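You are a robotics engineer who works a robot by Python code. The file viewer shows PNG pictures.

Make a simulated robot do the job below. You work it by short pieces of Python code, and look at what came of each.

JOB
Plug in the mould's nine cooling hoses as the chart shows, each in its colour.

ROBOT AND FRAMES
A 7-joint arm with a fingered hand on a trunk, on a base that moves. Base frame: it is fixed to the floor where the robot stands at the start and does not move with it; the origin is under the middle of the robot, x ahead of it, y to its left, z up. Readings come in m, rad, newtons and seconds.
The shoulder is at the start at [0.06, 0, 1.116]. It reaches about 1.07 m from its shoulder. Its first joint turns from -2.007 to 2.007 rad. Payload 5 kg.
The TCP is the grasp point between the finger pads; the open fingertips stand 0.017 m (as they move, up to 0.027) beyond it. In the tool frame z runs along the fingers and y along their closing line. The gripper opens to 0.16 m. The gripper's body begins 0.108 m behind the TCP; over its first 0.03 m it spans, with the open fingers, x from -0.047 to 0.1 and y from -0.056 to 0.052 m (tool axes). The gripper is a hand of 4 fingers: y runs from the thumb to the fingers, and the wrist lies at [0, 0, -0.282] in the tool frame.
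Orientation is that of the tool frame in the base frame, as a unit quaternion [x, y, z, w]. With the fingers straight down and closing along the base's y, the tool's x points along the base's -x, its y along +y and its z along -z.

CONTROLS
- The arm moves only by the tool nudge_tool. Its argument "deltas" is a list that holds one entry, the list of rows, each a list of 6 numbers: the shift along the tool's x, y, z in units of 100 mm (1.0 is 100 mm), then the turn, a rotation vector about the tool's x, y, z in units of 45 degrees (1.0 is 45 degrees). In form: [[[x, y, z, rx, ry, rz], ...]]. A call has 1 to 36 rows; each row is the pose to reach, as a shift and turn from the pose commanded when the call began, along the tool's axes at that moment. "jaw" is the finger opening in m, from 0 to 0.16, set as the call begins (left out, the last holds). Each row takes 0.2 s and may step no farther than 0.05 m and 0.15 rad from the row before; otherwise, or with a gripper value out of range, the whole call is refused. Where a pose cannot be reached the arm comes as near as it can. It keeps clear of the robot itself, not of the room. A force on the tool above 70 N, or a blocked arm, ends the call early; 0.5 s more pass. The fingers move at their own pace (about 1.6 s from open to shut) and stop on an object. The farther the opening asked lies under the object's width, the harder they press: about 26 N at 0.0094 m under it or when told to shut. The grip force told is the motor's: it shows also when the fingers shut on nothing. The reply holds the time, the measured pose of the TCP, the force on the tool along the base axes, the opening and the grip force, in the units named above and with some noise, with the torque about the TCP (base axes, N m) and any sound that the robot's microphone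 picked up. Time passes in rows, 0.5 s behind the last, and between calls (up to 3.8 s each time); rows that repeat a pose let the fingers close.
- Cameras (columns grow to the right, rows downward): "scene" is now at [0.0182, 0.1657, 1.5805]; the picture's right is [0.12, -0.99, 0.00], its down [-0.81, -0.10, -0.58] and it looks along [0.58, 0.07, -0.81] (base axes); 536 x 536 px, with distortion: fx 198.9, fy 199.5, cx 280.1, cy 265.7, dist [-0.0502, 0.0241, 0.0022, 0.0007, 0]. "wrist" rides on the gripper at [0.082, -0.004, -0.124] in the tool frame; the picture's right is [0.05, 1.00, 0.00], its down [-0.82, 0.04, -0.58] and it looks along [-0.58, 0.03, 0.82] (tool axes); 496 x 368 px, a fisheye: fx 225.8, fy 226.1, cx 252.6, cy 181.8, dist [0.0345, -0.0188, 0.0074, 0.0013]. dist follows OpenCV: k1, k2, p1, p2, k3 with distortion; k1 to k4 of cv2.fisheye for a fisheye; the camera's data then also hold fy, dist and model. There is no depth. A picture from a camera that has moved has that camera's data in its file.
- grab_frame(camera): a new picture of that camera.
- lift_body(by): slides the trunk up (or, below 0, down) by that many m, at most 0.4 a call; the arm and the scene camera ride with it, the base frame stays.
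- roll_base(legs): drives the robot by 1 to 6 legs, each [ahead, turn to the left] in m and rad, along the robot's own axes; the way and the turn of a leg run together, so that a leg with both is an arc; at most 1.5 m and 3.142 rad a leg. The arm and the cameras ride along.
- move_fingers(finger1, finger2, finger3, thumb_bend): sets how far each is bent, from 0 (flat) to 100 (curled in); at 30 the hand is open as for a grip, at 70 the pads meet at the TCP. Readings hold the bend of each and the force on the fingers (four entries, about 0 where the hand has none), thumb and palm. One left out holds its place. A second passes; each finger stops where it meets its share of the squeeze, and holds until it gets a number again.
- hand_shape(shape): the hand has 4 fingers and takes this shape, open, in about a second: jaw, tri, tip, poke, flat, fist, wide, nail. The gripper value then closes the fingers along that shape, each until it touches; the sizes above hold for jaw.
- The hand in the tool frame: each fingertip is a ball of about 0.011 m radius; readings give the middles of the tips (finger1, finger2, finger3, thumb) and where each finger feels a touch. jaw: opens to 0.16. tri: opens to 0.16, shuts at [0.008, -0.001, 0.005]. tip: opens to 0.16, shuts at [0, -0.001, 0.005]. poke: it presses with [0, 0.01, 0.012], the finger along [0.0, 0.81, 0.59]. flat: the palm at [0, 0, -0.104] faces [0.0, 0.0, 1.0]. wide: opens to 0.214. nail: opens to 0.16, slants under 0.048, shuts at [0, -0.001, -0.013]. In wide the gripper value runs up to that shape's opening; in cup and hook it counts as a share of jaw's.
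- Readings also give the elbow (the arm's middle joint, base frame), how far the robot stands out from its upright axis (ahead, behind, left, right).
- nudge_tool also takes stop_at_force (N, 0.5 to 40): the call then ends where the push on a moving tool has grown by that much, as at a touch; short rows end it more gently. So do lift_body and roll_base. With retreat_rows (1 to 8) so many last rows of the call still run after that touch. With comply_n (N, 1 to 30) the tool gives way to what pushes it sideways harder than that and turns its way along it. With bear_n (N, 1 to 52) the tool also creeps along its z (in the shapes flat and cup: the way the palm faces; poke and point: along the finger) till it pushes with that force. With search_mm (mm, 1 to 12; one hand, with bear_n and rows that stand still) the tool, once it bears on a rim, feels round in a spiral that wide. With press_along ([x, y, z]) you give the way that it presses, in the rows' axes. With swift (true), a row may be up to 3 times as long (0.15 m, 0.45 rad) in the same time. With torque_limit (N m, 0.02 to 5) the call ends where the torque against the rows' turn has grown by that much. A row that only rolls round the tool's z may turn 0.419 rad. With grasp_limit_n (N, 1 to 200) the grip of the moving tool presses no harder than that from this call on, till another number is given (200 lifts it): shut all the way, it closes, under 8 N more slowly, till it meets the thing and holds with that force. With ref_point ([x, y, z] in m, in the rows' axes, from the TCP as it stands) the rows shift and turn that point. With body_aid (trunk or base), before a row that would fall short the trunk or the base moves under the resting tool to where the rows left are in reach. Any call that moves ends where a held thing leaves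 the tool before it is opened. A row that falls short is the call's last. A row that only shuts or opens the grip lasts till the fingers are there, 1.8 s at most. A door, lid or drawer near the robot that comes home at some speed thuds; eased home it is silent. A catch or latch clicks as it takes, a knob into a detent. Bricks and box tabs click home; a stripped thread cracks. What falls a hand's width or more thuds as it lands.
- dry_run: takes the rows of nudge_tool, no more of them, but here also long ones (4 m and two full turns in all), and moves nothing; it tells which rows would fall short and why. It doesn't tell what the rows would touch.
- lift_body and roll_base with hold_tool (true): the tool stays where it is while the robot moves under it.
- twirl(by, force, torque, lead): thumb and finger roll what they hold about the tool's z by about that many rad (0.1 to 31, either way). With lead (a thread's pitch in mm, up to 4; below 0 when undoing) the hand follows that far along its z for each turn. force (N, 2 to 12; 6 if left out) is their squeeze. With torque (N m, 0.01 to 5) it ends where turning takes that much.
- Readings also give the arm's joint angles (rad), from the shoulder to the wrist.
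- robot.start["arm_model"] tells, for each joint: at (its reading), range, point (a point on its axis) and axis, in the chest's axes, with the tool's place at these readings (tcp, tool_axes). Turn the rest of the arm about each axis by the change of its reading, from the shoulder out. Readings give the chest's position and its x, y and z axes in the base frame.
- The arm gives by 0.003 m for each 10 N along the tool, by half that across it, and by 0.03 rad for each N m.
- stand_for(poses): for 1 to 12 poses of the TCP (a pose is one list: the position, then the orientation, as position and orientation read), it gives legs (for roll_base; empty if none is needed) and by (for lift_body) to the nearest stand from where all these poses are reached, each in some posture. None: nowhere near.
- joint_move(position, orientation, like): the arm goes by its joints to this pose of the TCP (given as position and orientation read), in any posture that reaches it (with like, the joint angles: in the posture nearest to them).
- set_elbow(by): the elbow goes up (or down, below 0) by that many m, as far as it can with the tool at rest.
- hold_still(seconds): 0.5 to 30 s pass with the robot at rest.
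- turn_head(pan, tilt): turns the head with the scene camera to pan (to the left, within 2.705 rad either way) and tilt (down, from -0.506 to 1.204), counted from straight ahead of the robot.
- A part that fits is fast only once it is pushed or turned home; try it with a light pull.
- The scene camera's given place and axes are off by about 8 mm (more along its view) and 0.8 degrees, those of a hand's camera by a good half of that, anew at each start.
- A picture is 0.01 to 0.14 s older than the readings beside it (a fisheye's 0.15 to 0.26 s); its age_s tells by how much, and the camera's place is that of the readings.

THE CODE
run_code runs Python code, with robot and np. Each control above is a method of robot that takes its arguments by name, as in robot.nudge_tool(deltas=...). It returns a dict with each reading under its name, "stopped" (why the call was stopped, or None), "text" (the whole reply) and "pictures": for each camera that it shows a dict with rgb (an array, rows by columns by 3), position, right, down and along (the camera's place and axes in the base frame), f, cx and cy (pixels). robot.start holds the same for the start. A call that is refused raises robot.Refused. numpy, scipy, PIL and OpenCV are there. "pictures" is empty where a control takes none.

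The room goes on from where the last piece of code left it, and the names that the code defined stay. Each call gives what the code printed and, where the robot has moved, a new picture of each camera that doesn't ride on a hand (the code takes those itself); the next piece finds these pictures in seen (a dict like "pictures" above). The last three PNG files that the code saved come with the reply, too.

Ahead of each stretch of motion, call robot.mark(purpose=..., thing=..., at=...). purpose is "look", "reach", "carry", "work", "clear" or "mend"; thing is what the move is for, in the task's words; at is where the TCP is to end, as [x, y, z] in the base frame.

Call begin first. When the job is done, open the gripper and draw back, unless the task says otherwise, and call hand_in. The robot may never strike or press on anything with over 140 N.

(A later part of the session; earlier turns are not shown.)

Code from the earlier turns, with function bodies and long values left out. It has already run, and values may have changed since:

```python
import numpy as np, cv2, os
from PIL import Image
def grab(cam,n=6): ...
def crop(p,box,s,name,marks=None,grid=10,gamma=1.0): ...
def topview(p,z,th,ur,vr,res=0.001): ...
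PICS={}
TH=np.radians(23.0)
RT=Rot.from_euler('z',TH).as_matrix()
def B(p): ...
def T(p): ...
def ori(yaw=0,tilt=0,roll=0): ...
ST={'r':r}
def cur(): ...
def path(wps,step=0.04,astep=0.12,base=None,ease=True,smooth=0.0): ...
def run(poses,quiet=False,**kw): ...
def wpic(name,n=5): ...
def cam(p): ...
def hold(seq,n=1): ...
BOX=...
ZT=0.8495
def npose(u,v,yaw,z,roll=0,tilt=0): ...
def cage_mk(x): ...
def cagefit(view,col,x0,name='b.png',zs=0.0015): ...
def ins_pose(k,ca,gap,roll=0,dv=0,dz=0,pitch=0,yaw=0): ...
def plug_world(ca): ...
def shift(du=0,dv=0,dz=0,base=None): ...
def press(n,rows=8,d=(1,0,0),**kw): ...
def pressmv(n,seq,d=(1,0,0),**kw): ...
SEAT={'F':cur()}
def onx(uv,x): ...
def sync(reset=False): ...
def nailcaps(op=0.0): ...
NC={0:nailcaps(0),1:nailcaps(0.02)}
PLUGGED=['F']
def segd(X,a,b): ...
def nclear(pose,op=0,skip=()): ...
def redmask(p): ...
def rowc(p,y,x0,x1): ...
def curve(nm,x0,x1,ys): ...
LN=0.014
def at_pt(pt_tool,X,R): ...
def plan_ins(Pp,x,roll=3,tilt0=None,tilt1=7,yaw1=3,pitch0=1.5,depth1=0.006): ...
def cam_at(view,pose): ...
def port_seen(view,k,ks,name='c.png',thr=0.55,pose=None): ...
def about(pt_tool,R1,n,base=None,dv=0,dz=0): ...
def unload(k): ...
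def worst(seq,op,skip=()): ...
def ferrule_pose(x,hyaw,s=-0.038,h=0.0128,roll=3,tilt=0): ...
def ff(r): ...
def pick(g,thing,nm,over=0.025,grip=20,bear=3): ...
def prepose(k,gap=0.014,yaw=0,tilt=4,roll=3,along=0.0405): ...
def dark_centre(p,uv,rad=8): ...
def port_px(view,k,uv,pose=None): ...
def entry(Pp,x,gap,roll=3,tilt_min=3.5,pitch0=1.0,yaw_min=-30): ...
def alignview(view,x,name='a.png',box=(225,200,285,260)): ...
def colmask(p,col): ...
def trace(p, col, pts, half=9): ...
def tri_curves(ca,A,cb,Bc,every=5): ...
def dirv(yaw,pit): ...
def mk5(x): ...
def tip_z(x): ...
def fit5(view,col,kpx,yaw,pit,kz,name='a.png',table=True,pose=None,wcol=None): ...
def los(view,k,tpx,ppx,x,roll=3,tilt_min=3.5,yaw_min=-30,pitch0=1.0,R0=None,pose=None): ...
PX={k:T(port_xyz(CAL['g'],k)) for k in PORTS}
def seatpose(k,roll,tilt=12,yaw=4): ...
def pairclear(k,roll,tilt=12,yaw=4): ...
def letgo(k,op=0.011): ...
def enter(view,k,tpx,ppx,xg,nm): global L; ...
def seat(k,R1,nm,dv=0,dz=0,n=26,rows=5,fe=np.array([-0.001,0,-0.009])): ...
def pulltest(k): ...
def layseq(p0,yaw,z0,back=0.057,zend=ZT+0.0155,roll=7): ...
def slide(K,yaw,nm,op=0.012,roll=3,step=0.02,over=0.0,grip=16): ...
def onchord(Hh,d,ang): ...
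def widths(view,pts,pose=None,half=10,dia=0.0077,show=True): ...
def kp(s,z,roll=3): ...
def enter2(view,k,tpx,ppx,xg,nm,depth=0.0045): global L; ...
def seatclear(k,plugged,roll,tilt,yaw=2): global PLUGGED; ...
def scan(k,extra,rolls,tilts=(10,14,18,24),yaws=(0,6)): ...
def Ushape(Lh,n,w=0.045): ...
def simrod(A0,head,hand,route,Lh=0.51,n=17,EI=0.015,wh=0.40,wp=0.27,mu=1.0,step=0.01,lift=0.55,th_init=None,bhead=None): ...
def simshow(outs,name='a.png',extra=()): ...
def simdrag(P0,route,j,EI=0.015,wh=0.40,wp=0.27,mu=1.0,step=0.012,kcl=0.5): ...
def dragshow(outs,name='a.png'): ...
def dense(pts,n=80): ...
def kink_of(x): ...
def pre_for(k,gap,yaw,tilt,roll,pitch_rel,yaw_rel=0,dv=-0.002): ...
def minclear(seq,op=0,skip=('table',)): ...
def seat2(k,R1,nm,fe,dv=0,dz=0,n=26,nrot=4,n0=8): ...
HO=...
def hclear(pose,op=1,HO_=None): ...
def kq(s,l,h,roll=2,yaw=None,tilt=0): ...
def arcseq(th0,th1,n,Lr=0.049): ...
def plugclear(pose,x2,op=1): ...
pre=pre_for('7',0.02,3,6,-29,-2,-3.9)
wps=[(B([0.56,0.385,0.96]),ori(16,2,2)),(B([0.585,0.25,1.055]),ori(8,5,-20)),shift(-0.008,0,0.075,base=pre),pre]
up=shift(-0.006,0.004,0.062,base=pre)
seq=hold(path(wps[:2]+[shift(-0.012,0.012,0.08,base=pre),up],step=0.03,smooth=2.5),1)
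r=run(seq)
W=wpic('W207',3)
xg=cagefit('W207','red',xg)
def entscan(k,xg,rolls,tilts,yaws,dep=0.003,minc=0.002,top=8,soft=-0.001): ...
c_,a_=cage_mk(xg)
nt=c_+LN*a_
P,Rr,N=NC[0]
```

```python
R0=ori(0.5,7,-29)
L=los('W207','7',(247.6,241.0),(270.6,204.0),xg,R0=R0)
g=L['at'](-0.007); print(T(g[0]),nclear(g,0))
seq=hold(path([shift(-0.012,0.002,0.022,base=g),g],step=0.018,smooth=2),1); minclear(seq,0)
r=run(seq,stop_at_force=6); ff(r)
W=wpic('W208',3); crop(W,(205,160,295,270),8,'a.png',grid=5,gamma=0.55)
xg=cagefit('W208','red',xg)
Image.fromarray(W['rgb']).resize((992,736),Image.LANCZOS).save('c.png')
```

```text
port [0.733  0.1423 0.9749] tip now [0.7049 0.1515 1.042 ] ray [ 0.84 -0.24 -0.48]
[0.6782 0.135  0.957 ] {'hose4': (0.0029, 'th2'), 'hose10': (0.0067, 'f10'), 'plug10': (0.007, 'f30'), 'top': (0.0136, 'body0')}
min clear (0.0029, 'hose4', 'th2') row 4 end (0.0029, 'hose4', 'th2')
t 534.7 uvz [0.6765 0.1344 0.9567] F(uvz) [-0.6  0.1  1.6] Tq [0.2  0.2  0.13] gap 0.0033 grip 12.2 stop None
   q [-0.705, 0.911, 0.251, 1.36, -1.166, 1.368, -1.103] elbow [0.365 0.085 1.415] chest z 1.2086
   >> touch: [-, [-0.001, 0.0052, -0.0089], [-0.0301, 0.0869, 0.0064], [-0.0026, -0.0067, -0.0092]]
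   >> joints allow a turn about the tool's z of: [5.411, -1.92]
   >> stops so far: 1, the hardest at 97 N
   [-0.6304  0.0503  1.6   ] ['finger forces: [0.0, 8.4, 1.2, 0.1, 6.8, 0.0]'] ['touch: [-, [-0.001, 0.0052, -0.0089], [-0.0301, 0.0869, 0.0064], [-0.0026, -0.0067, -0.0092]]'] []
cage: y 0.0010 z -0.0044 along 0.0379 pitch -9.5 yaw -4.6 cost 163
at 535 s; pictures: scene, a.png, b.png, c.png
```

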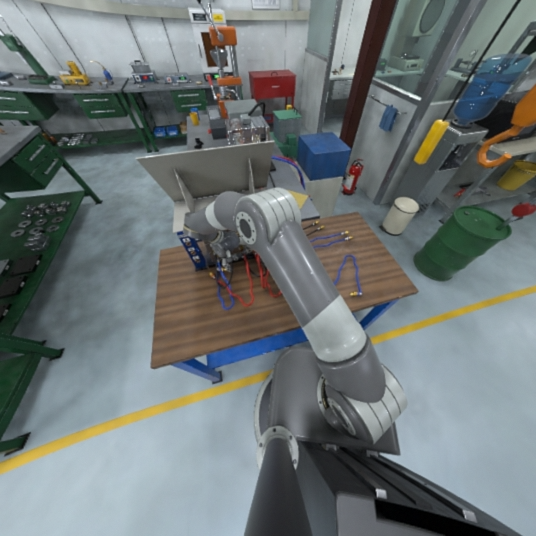

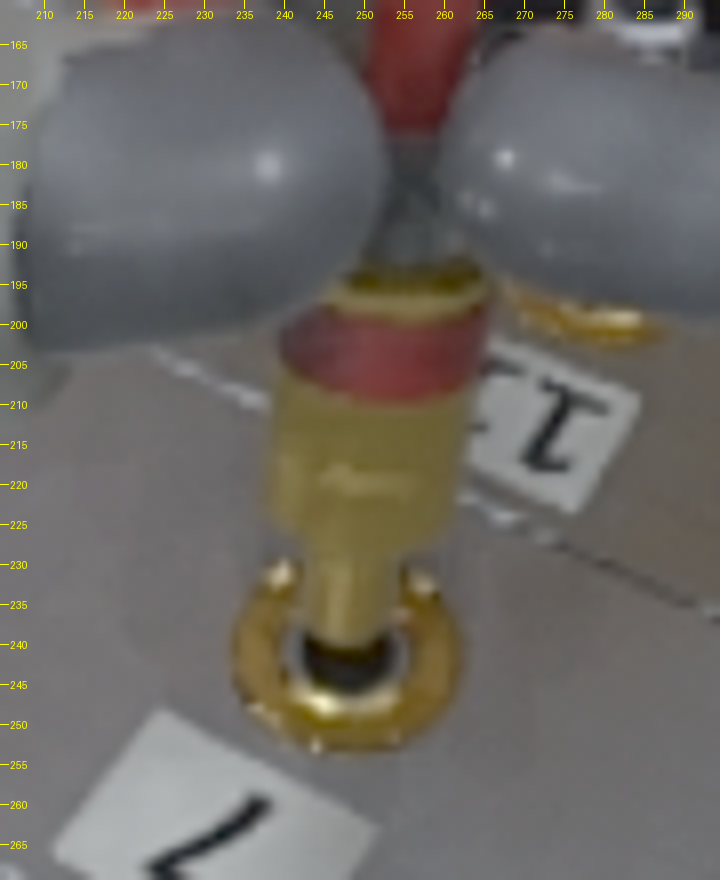

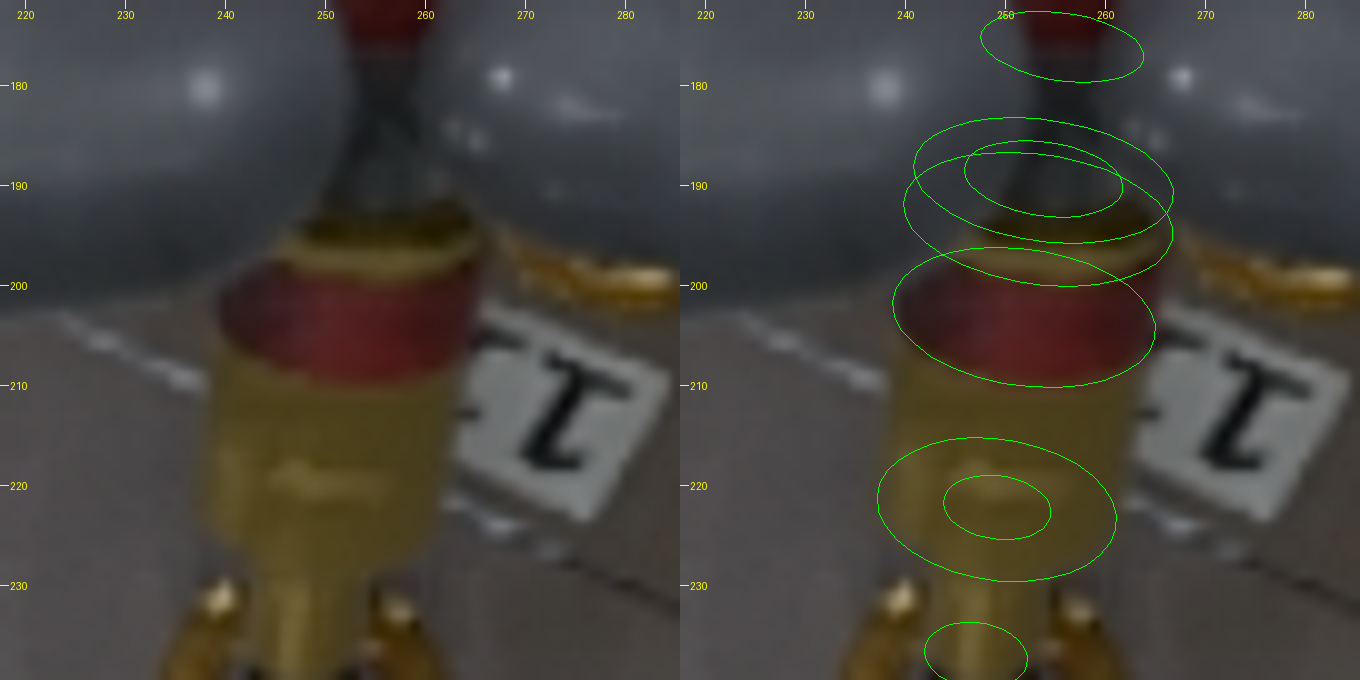

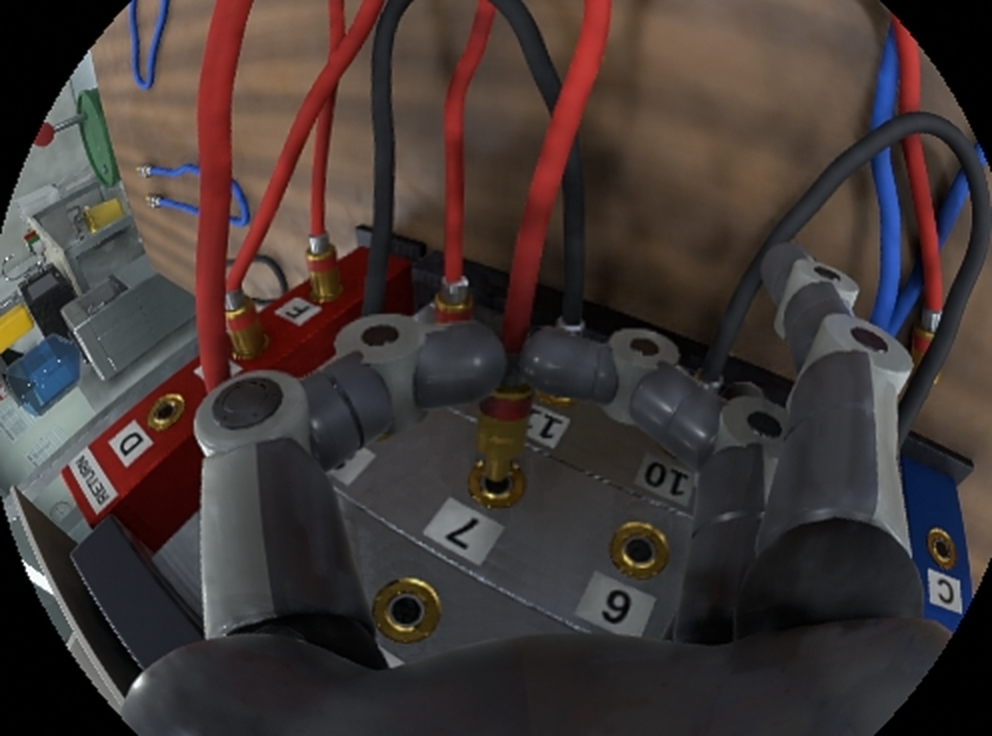

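```python
R0=ori(2,7,-26.5)
L=los('W208','7',(247.0,237.4),(247.8,241.0),xg,R0=R0)
seq=[L['at'](s) for s in (-0.005,-0.002,0.0)]+[L['at'](0.0005,0.0015),L['at'](0.0005,0.003)]
print(nclear(seq[-1],0))
robot.mark(purpose='work',thing='third red hose, first plug into port 7',at=[float(q) for q in B(PX['7']+[-0.037,0,-0.006])])
r=run(seq,stop_at_force=5); ff(r)
print('tip',T(cur()[0]+cur()[1]@L['nt'])-L['Pp'])
W=wpic('W209',3); crop(W,(205,160,295,270),8,'a.png',grid=5,gamma=0.55)
```

```text
port [0.733  0.1425 0.9748] tip now [0.7274 0.1419 0.9755] ray [ 0.84 -0.21 -0.5 ]
{'hose4': (0.0001, 'th2'), 'top': (0.005, 'body0'), 'plug4': (0.006, 'th2'), 'hose10': (0.0076, 'f10')}
t 536.1 uvz [0.6863 0.1351 0.955 ] F(uvz) [-1.9  0.6  1. ] Tq [0.12 0.06 0.01] gap 0.0033 grip 12.0 stop None
   q [-0.672, 0.908, 0.272, 1.361, -1.145, 1.318, -1.117] elbow [0.37  0.075 1.415] chest z 1.2086
   >> touch: [-, [-0.0002, 0.0055, -0.0094], -, [-0.002, -0.0064, -0.0094]]
   >> joints allow a turn about the tool's z of: [5.411, -1.92]
   >> stops so far: 1, the hardest at 97 N
   [-1.9192  0.5974  1.    ] ['finger forces: [0.0, 8.5, 0.2, 0.0, 7.2, 0.0]'] ['touch: [-, [-0.0002, 0.0055, -0.0094], -, [-0.002, -0.0064, -0.0094]]'] []
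tip [ 0.0024 -0.0003 -0.0008]
at 536 s; pictures: scene, a.png
```

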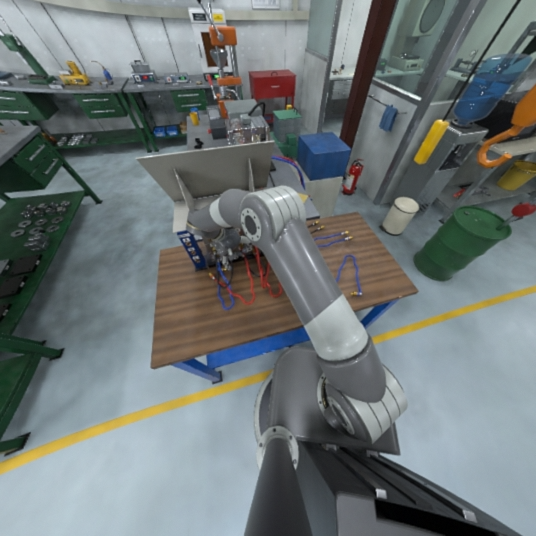

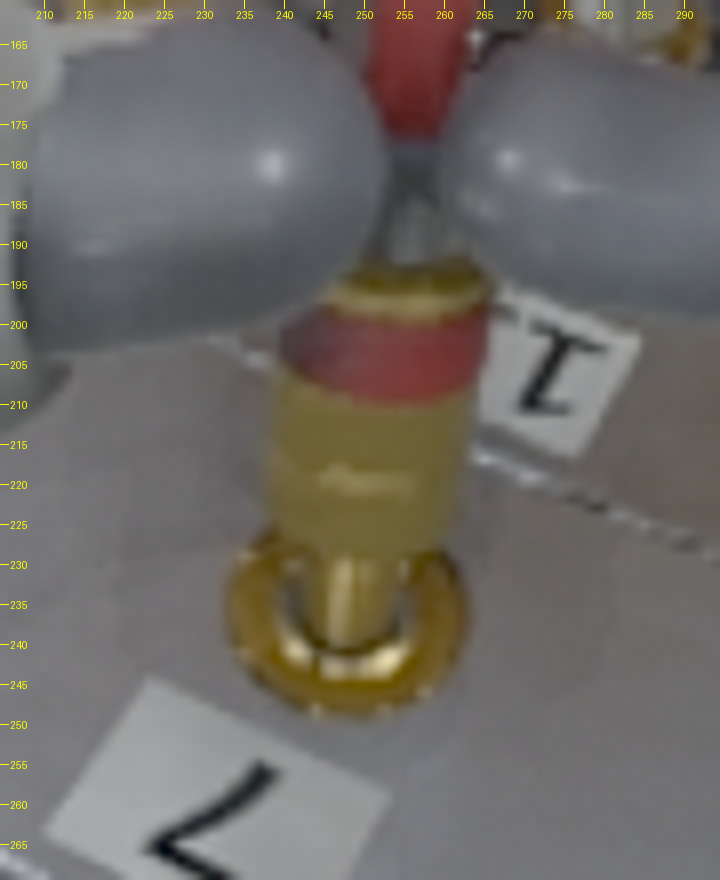

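```python
cg=np.array([0,0.0003,-0.0058]); R1=ori(3.5,10.5,-28)
cn=T(ST['cmd'][0]+ST['cmd'][1]@cg); print(cn-L['Pp'])
seq=about(cg,R1,6,dv=L['Pp'][1]-cn[1],dz=L['Pp'][2]+0.0003-cn[2])
print(nclear(shift(0.009,0,0,base=seq[-1]),0))
r=pressmv(6,[ST['cmd']]+seq,d=(1,0.05,0.1)); ff(r)
print('cage',T(cur()[0]+cur()[1]@cg)-L['Pp'])
W=wpic('W210',3); crop(W,(205,160,295,270),8,'a.png',grid=5,gamma=0.55)
```

```text
[-0.0463 -0.0048 -0.0141]
{'mould': (0.0039, 'f30'), 'top': (0.0043, 'body0'), 'foot': (0.0063, 'body0'), 'hose4': (0.0071, 'th2')}
   (ended 0.0029 m, 0.010 rad off the last row)
t 538.2 uvz [0.6885 0.1381 0.9678] F(uvz) [-4.3 -0.8 -2.5] Tq [ 0.01 -0.03 -0.08] gap 0.0025 grip 9.0 stop None
   q [-0.7, 0.867, 0.257, 1.412, -1.189, 1.279, -1.075] elbow [0.359 0.081 1.43 ] chest z 1.2086
   >> touch: [-, [-0.0026, 0.0045, -0.004], -, [-0.0065, -0.0076, -0.0035]]
   >> joints allow a turn about the tool's z of: [5.411, -1.92]
   >> stops so far: 1, the hardest at 97 N
   [-4.2516 -0.8026 -2.5   ] ['finger forces: [0.0, 6.8, 0.1, 0.0, 11.8, 0.1]'] ['touch: [-, [-0.0026, 0.0045, -0.004], -, [-0.0065, -0.0076, -0.0035]]'] []
cage [-0.0457 -0.0015 -0.0021]
at 538 s; pictures: scene, a.png
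```

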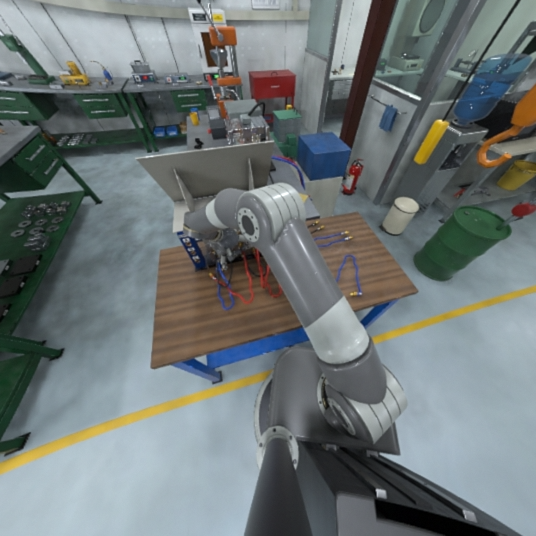

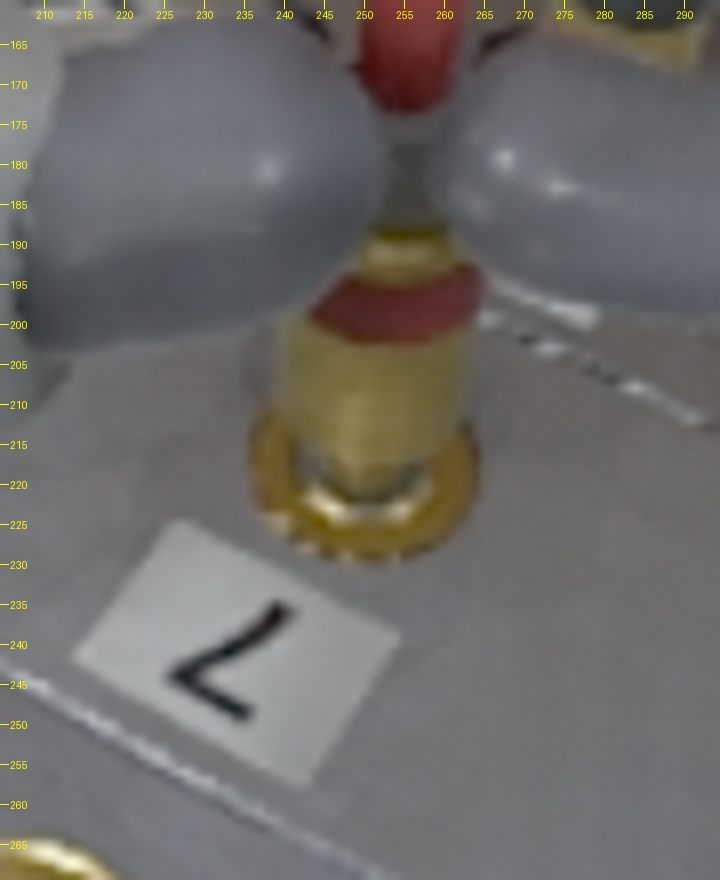

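```python
seq=[shift(0,0.0011*i,0.0019*i) for i in (1,2)]
r=pressmv(11,hold(seq,1),d=(1,0,0),grasp_limit_n=25); ff(r)
print('tcp',T(cur()[0])-L['Pp'])
if 'snap' not in r['text'] and (T(cur()[0])-L['Pp'])[0]>-0.0435:
    r=pressmv(26,[ST['cmd']]*5); ff(r); print('tcp',T(cur()[0])-L['Pp'])
W=wpic('W211',3); crop(W,(205,160,295,270),8,'a.png',grid=5,gamma=0.55)
```

```text
(ended 0.0031 m, 0.003 rad off the last row)
t 539.3 uvz [0.6914 0.1398 0.9727] F(uvz) [-4.5 -1.1 -0.9] Tq [-0.02 -0.   -0.09] gap 0.0008 grip 17.4 stop None
   q [-0.703, 0.871, 0.255, 1.396, -1.187, 1.295, -1.089] elbow [0.357 0.08  1.428] chest z 1.2086
   >> touch: [-, [-0.0032, 0.0039, -0.0035], -, [-0.0062, -0.0067, -0.0022]]
   >> joints allow a turn about the tool's z of: [5.411, -1.92]
   >> stops so far: 1, the hardest at 97 N
   [-4.4999 -1.1317 -0.9   ] ['finger forces: [0.1, 13.4, 0.1, 0.1, 18.9, 0.0]'] ['touch: [-, [-0.0032, 0.0039, -0.0035], -, [-0.0062, -0.0067, -0.0022]]'] []
tcp [-0.0416 -0.0027 -0.0021]
   (ended 0.0066 m, 0.007 rad off the last row)
t 540.7 uvz [0.6977 0.1401 0.9709] F(uvz) [-15.   -2.4  -1. ] Tq [ 0.04 -0.09 -0.16] gap 0.0 grip 24.9 stop None
   q [-0.705, 0.894, 0.251, 1.353, -1.182, 1.312, -1.115] elbow [0.362 0.081 1.421] chest z 1.2091
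   >> touch: [-, [-0.0028, 0.0039, -0.002], [-0.0396, 0.0955, 0.0051], [-0.007, -0.0066, -0.0011]]
   >> joints allow a turn about the tool's z of: [5.411, -1.92]
   >> heard: snap
   >> stops so far: 1, the hardest at 97 N
   [-20.8142  -3.2235  -0.6   ] ['finger forces: [0.0, 20.9, 0.7, 0.1, 37.7, 0.0]'] ['touch: [-, [-0.0028, 0.0039, -0.002], [-0.0396, 0.0955, 0.0051], [-0.007, -0.0066, -0.0011]]'] ['heard: snap']
tcp [-0.0353 -0.0024 -0.0039]
at 541 s; pictures: scene, a.png
```

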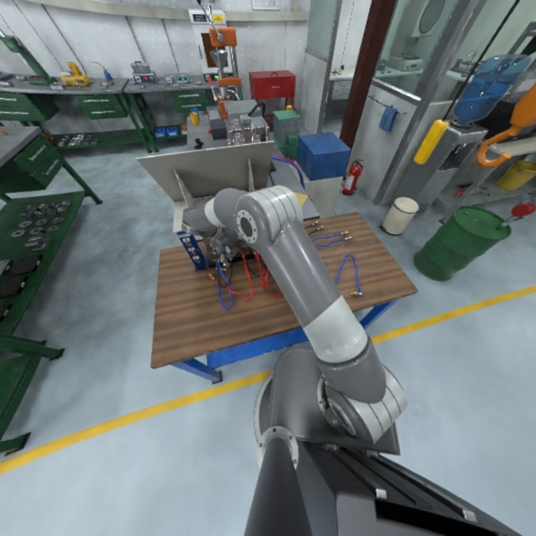

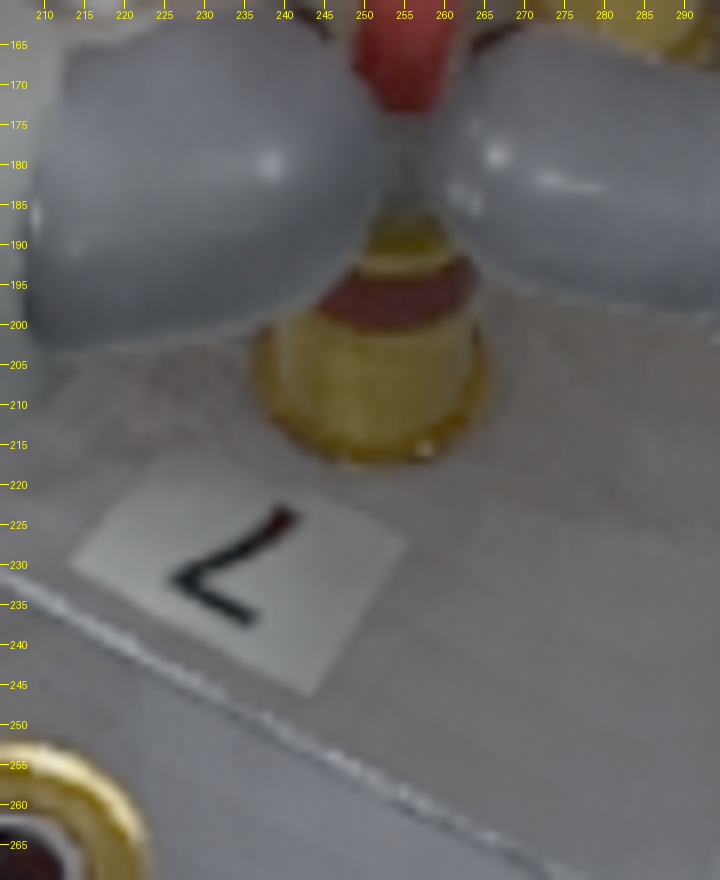

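```python
SEAT['7']=cur()
robot.mark(purpose='work',thing='light pull on the plug in port 7',at=[float(x) for x in shift(-0.003,0,0)[0]])
r=run([shift(-0.004,-0.0004,0),shift(-0.008,-0.0008,0),shift(-0.0115,-0.001,0)],grasp_limit_n=8); ff(r)
print(T(cur()[0]-SEAT['7'][0]))
for du in (0,-0.01,-0.02,-0.03):
    print(du,nclear(shift(du,0,0,base=cur()),1))
print(r['bend'])
```

```text
t 542.0 uvz [0.6976 0.1398 0.9723] F(uvz) [ 3.5  0.7 -0.8] Tq [-0.    0.04 -0.03] gap 0.0 grip 8.8 stop None
   q [-0.703, 0.876, 0.251, 1.381, -1.185, 1.293, -1.1] elbow [0.359 0.083 1.427] chest z 1.2091
   >> touch: [-, [-0.0026, 0.0042, -0.0031], -, [-0.0061, -0.0058, -0.0014]]
   >> joints allow a turn about the tool's z of: [5.411, -1.92]
   >> stops so far: 1, the hardest at 97 N
   [ 3.543   0.6688 -0.8   ] ['finger forces: [0.1, 11.2, 0.2, 0.0, 11.0, 0.1]'] ['touch: [-, [-0.0026, 0.0042, -0.0031], -, [-0.0061, -0.0058, -0.0014]]'] []
[-0.0002 -0.0004  0.0014]
0 {'plug5': (-0.0025, 'f31'), 'plug9': (-0.0024, 'f30'), 'hose9': (-0.0007, 'f10'), 'top': (0.0031, 'body0')}
-0.01 {'plug9': (-0.0015, 'f30'), 'hose9': (-0.0007, 'f10'), 'plug5': (0.0001, 'f31'), 'hose4': (0.0033, 'th1')}
-0.02 {'hose9': (-0.0007, 'f10'), 'plug9': (0.0012, 'f30'), 'hose5': (0.0022, 'f31'), 'plug5': (0.0024, 'f31')}
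-0.03 {'hose9': (-0.0007, 'f10'), 'hose5': (0.0022, 'f31'), 'hose4': (0.0033, 'th1'), 'plug9': (0.0056, 'f30')}
[27.0, 74.0, 27.0, 61.0]
at 542 s; pictures: scene
```

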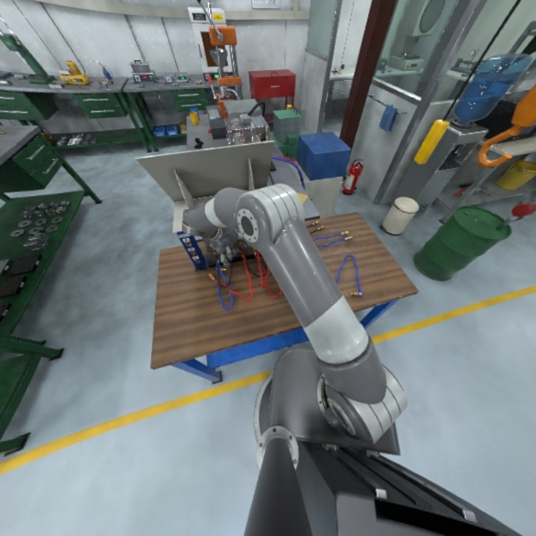

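```python
PLUGGED.append('7'); ST['cmd']=cur()
robot.mark(purpose='clear',thing='plug in port 7',at=[float(x) for x in shift(-0.04,0,0.08)[0]])
r=run([shift(0.0005,0,0),shift(-0.004,0,-0.0005),shift(-0.011,0,-0.001),shift(-0.02,0,-0.001)],grasp_limit_n=2,stop_at_force=9); ff(r)
W=wpic('W212',2); crop(W,(205,160,295,270),8,'a.png',grid=5,gamma=0.55)
```

```text
(ended 0.0028 m, 0.002 rad off the last row)
t 543.8 uvz [0.6752 0.141  0.972 ] F(uvz) [ 0.1 -0.5  0.8] Tq [ 0.    0.01 -0.02] gap 0.0 grip 2.2 stop stopped in row 4: the held thing left the tool; the commanded pose is now the measured one
   q [-0.705, 0.836, 0.257, 1.466, -1.183, 1.264, -1.045] elbow [0.348 0.079 1.44 ] chest z 1.2082
   >> joints allow a turn about the tool's z of: [5.411, -1.92]
   >> stops so far: 1, the hardest at 97 N
   >> stopped in row 4: the held thing left the tool; the commanded pose is now the measured one
   [ 0.1199 -0.4854  0.8   ] ['finger forces: [0.0, 0.0, 0.1, 0.1, 0.0, 0.0]'] [] []
at 544 s; pictures: scene, a.png
```

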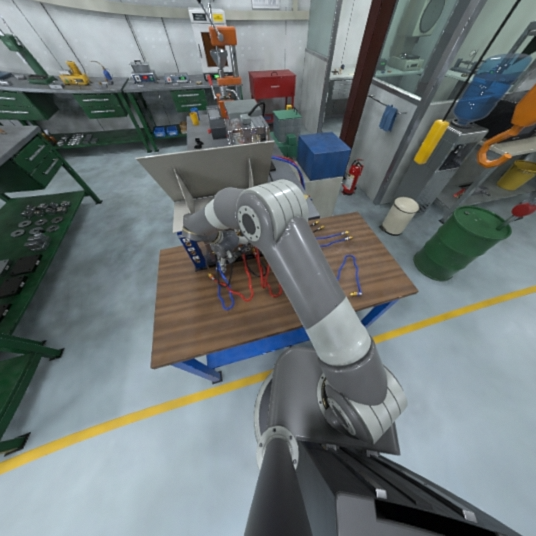

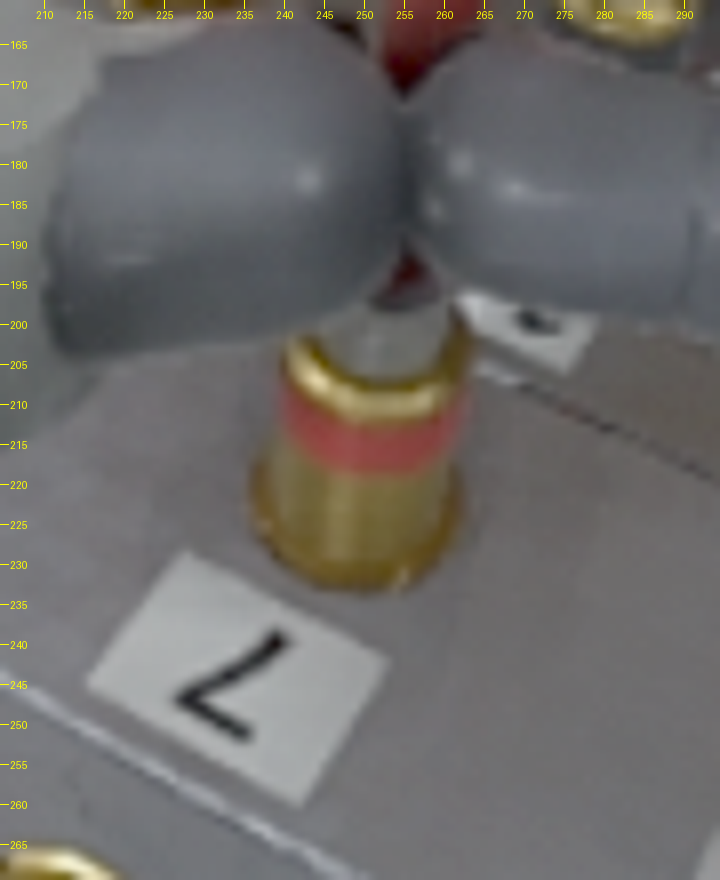

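```python
hov=npose(0.60,0.33,20,ZT+0.115,roll=5)
s0=ST['cmd']
wps=[shift(-0.002,0,0.012),shift(-0.005,-0.006,0.04),shift(-0.015,-0.004,0.085),(B([0.615,0.25,1.055]),ori(12,2,-5)),hov]
seq=[s0]+hold(path(wps,step=0.03,smooth=2),1); minclear(seq[5:],1)
r=run(seq,jaw=0.012); ff(r)
W=wpic('W213',4); c=cam_at('W213',ST['cmd'])
topview(c,ZT+0.005,TH,(0.42,0.80),(0.10,0.52),0.0005).save('a.png')
Image.fromarray(W['rgb']).resize((992,736),Image.LANCZOS).save('b.png')
```

```text
min clear (-0.0052, 'hose5', 'th1') row 7 end (-0.0046, 'hose5', 'th1')
t 547.8 uvz [0.6006 0.331  0.951 ] F(uvz) [0.  1.1 0.2] Tq [ 0.01 -0.02  0.02] gap 0.0122 grip 0.1 stop None
   q [-0.579, 0.908, 0.574, 1.407, -0.745, 1.105, -1.395] elbow [0.37  0.057 1.424] chest z 1.2082
   >> joints allow a turn about the tool's z of: [5.934, -1.745]
   >> stops so far: 1, the hardest at 97 N
   [0.0225 1.0768 0.2   ] ['finger forces: [0.0, 0.0, 0.0, 0.1, 0.0, 0.0]'] [] []
at 548 s; pictures: scene, a.png, b.png
```

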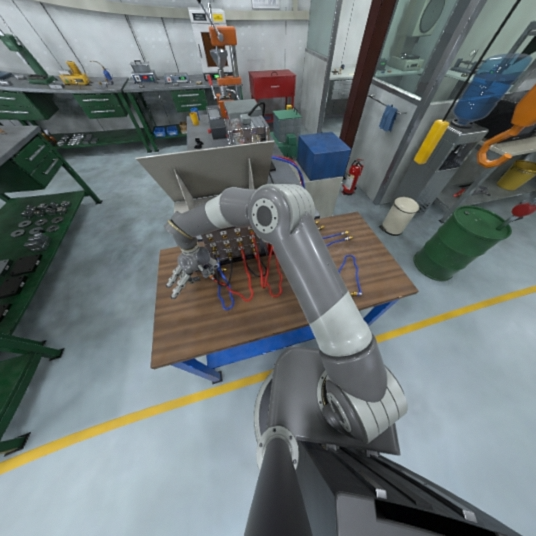

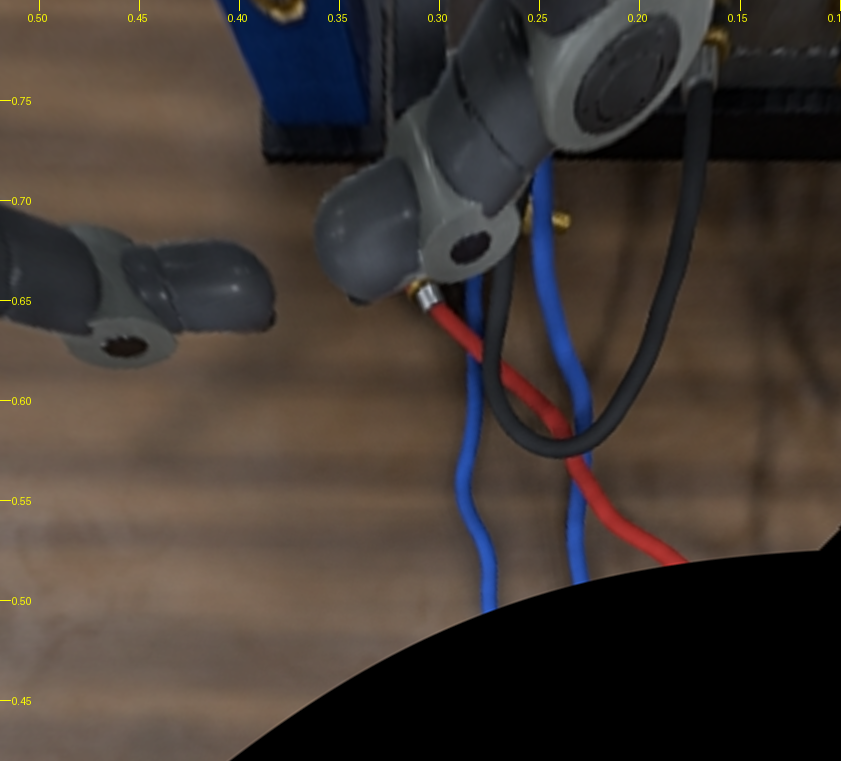

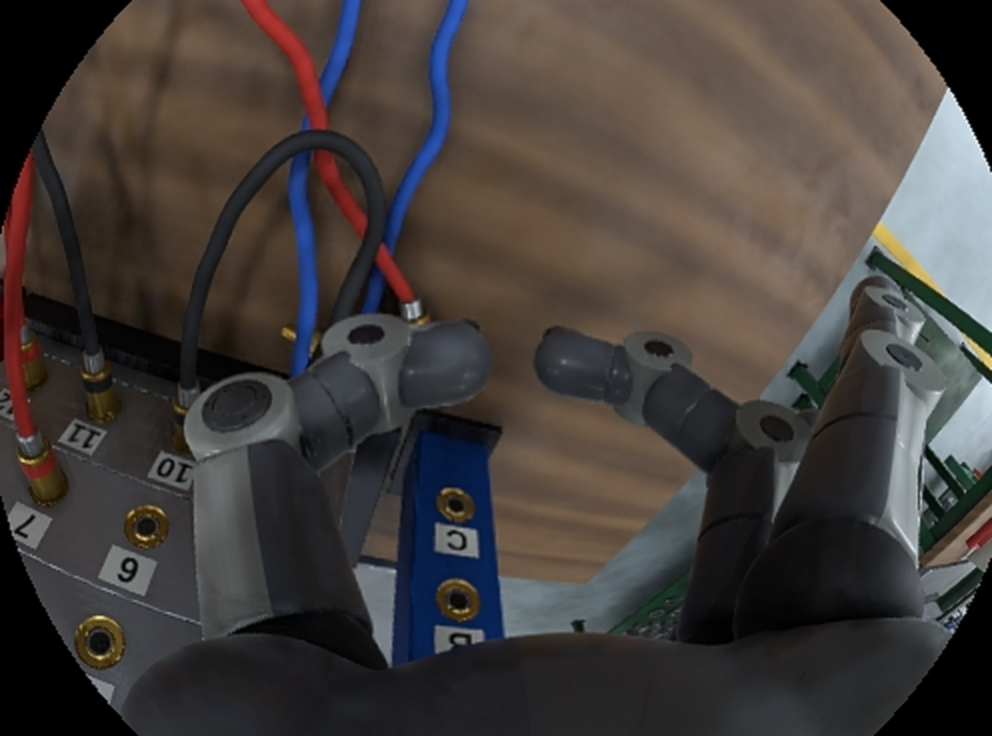

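```python
S=grab('scene',6); PICS['S23']=S; cs=cam(S)
crop(S,(195,240,295,320),10,'a.png',grid=10)
topview(cs,ZT+0.004,TH,(0.32,0.76),(-0.1,0.46),0.0006).save('b.png')
```

```text
at 548 s; pictures: a.png, b.png
```

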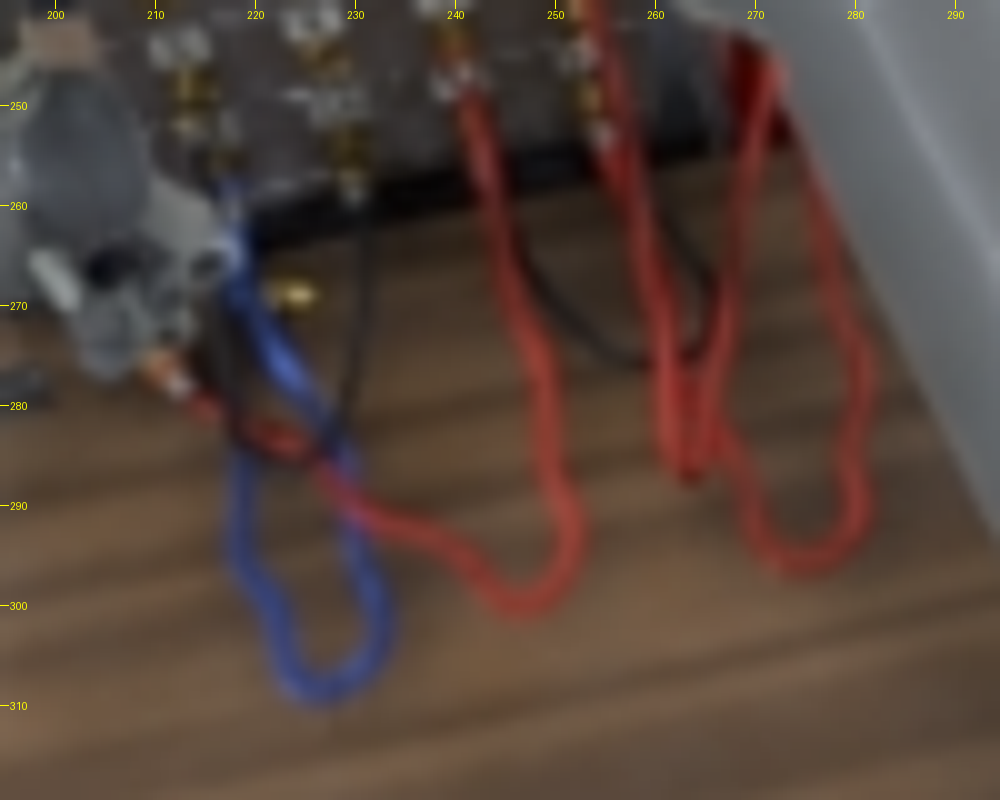

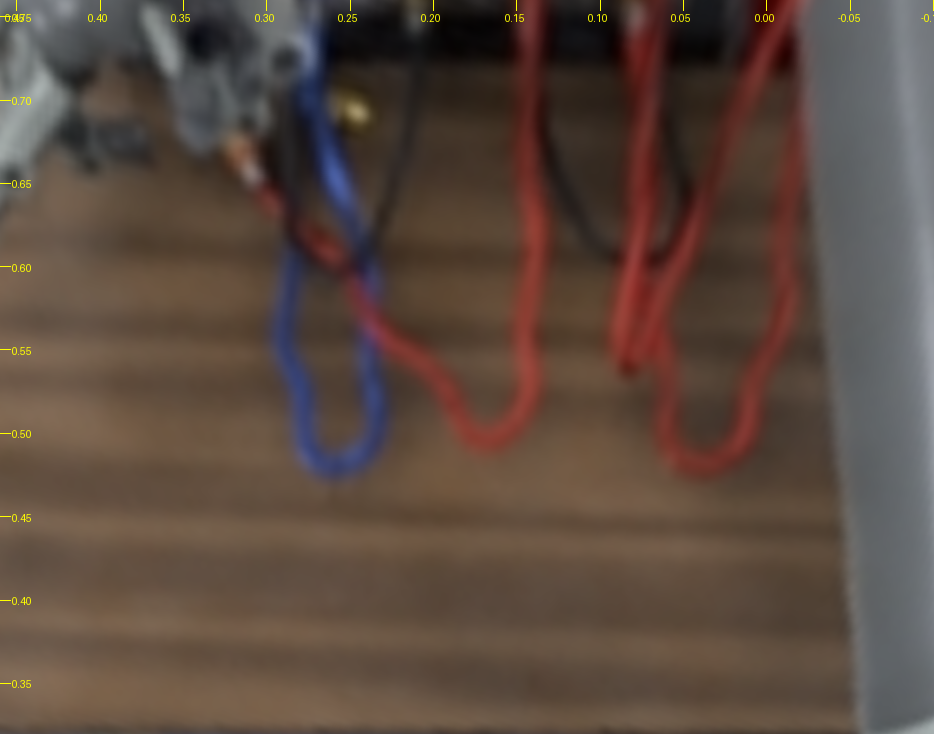

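```python
HO['105']=np.array([[0.696,0.204,0.914],[0.65,0.207,0.911],[0.61,0.215,0.906],[0.575,0.233,0.903],[0.565,0.255,0.908],[0.58,0.275,0.922],[0.62,0.277,0.945],[0.66,0.268,0.967],[0.696,0.2646,0.9745]])
HO['7']=np.array([[0.696,0.143,0.9745],[0.65,0.142,0.968],[0.60,0.14,0.945],[0.55,0.142,0.912],[0.51,0.14,0.885],[0.485,0.16,0.87]])
HO['118']=np.array([[0.696,0.144,0.914],[0.65,0.14,0.91],[0.60,0.12,0.903],[0.572,0.085,0.905],[0.585,0.06,0.925],[0.63,0.07,0.955],[0.696,0.084,0.9745]])
HO['4']=np.array([[0.696,0.084,1.035],[0.64,0.085,1.025],[0.58,0.087,0.99],[0.52,0.09,0.94],[0.50,0.09,0.91]])
hov=npose(0.518,0.195,52,ZT+0.07,roll=6); print(hclear(hov,1), hclear(npose(0.528,0.2,52,ZT+0.02,roll=6),1))
seq=hold(path([npose(0.56,0.30,32,ZT+0.135,roll=5),npose(0.52,0.21,50,ZT+0.115,roll=6),hov],step=0.03,smooth=2.5),1)
print([list(hclear(s,1).items())[0] for s in seq])
```

```text
{'h7': (0.0039, 'th2'), 'h118': (0.0447, 'th2'), 'h4': (0.0493, 'th2')} {'h7': (0.0025, 'th2'), 'h118': (0.0219, 'th2'), 'h4': (0.0277, 'cam0')}
[('h105', (0.0084, 'th1')), ('h105', (0.023, 'th1')), ('h105', (0.0377, 'th1')), ('h105', (0.0463, 'th0')), ('h105', (0.0541, 'th0')), ('h7', (0.0467, 'th1')), ('h7', (0.0287, 'th1')), ('h7', (0.0107, 'th1')), ('h7', (0.0039, 'th2')), ('h7', (0.0039, 'th2'))]
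at 548 s; pictures: none, as the robot has not moved
```

```python
robot.mark(purpose='reach',thing='third red hose, free leg',at=[float(q) for q in npose(0.528,0.2,52,ZT+0.02,roll=6)[0]])
hov=npose(0.518,0.198,52,ZT+0.07,roll=5)
seq=hold(path([npose(0.56,0.30,32,ZT+0.13,roll=5),npose(0.52,0.215,50,ZT+0.11,roll=5),hov],step=0.03,smooth=2.5),1)
r=run(seq,jaw=0.016); ff(r)
W=wpic('W214',4); c=cam_at('W214',ST['cmd'])
topview(c,ZT+0.005,TH,(0.42,0.74),(0.06,0.38),0.0004).save('a.png')
crop(W,(130,60,400,330),4,'b.png',grid=10,gamma=0.8)
crop(PICS['W213'],(100,0,260,170),6,'c.png',grid=10,gamma=0.8)
```

```text
t 549.9 uvz [0.5146 0.1987 0.9065] F(uvz) [-0.3  0.4 -0.1] Tq [-0.01  0.01  0.01] gap 0.0146 grip 0.1 stop None
   q [-0.276, 0.785, 0.67, 1.887, -0.812, 0.843, -1.833] elbow [ 0.351 -0.034  1.462] chest z 1.2082
   >> joints allow a turn about the tool's z of: [6.283, -1.396]
   >> stops so far: 1, the hardest at 97 N
   [-0.251   0.4324 -0.1   ] ['finger forces: [0.1, 0.0, 0.0, 0.0, 0.0, 0.0]'] [] []
at 550 s; pictures: scene, a.png, b.png, c.png
```

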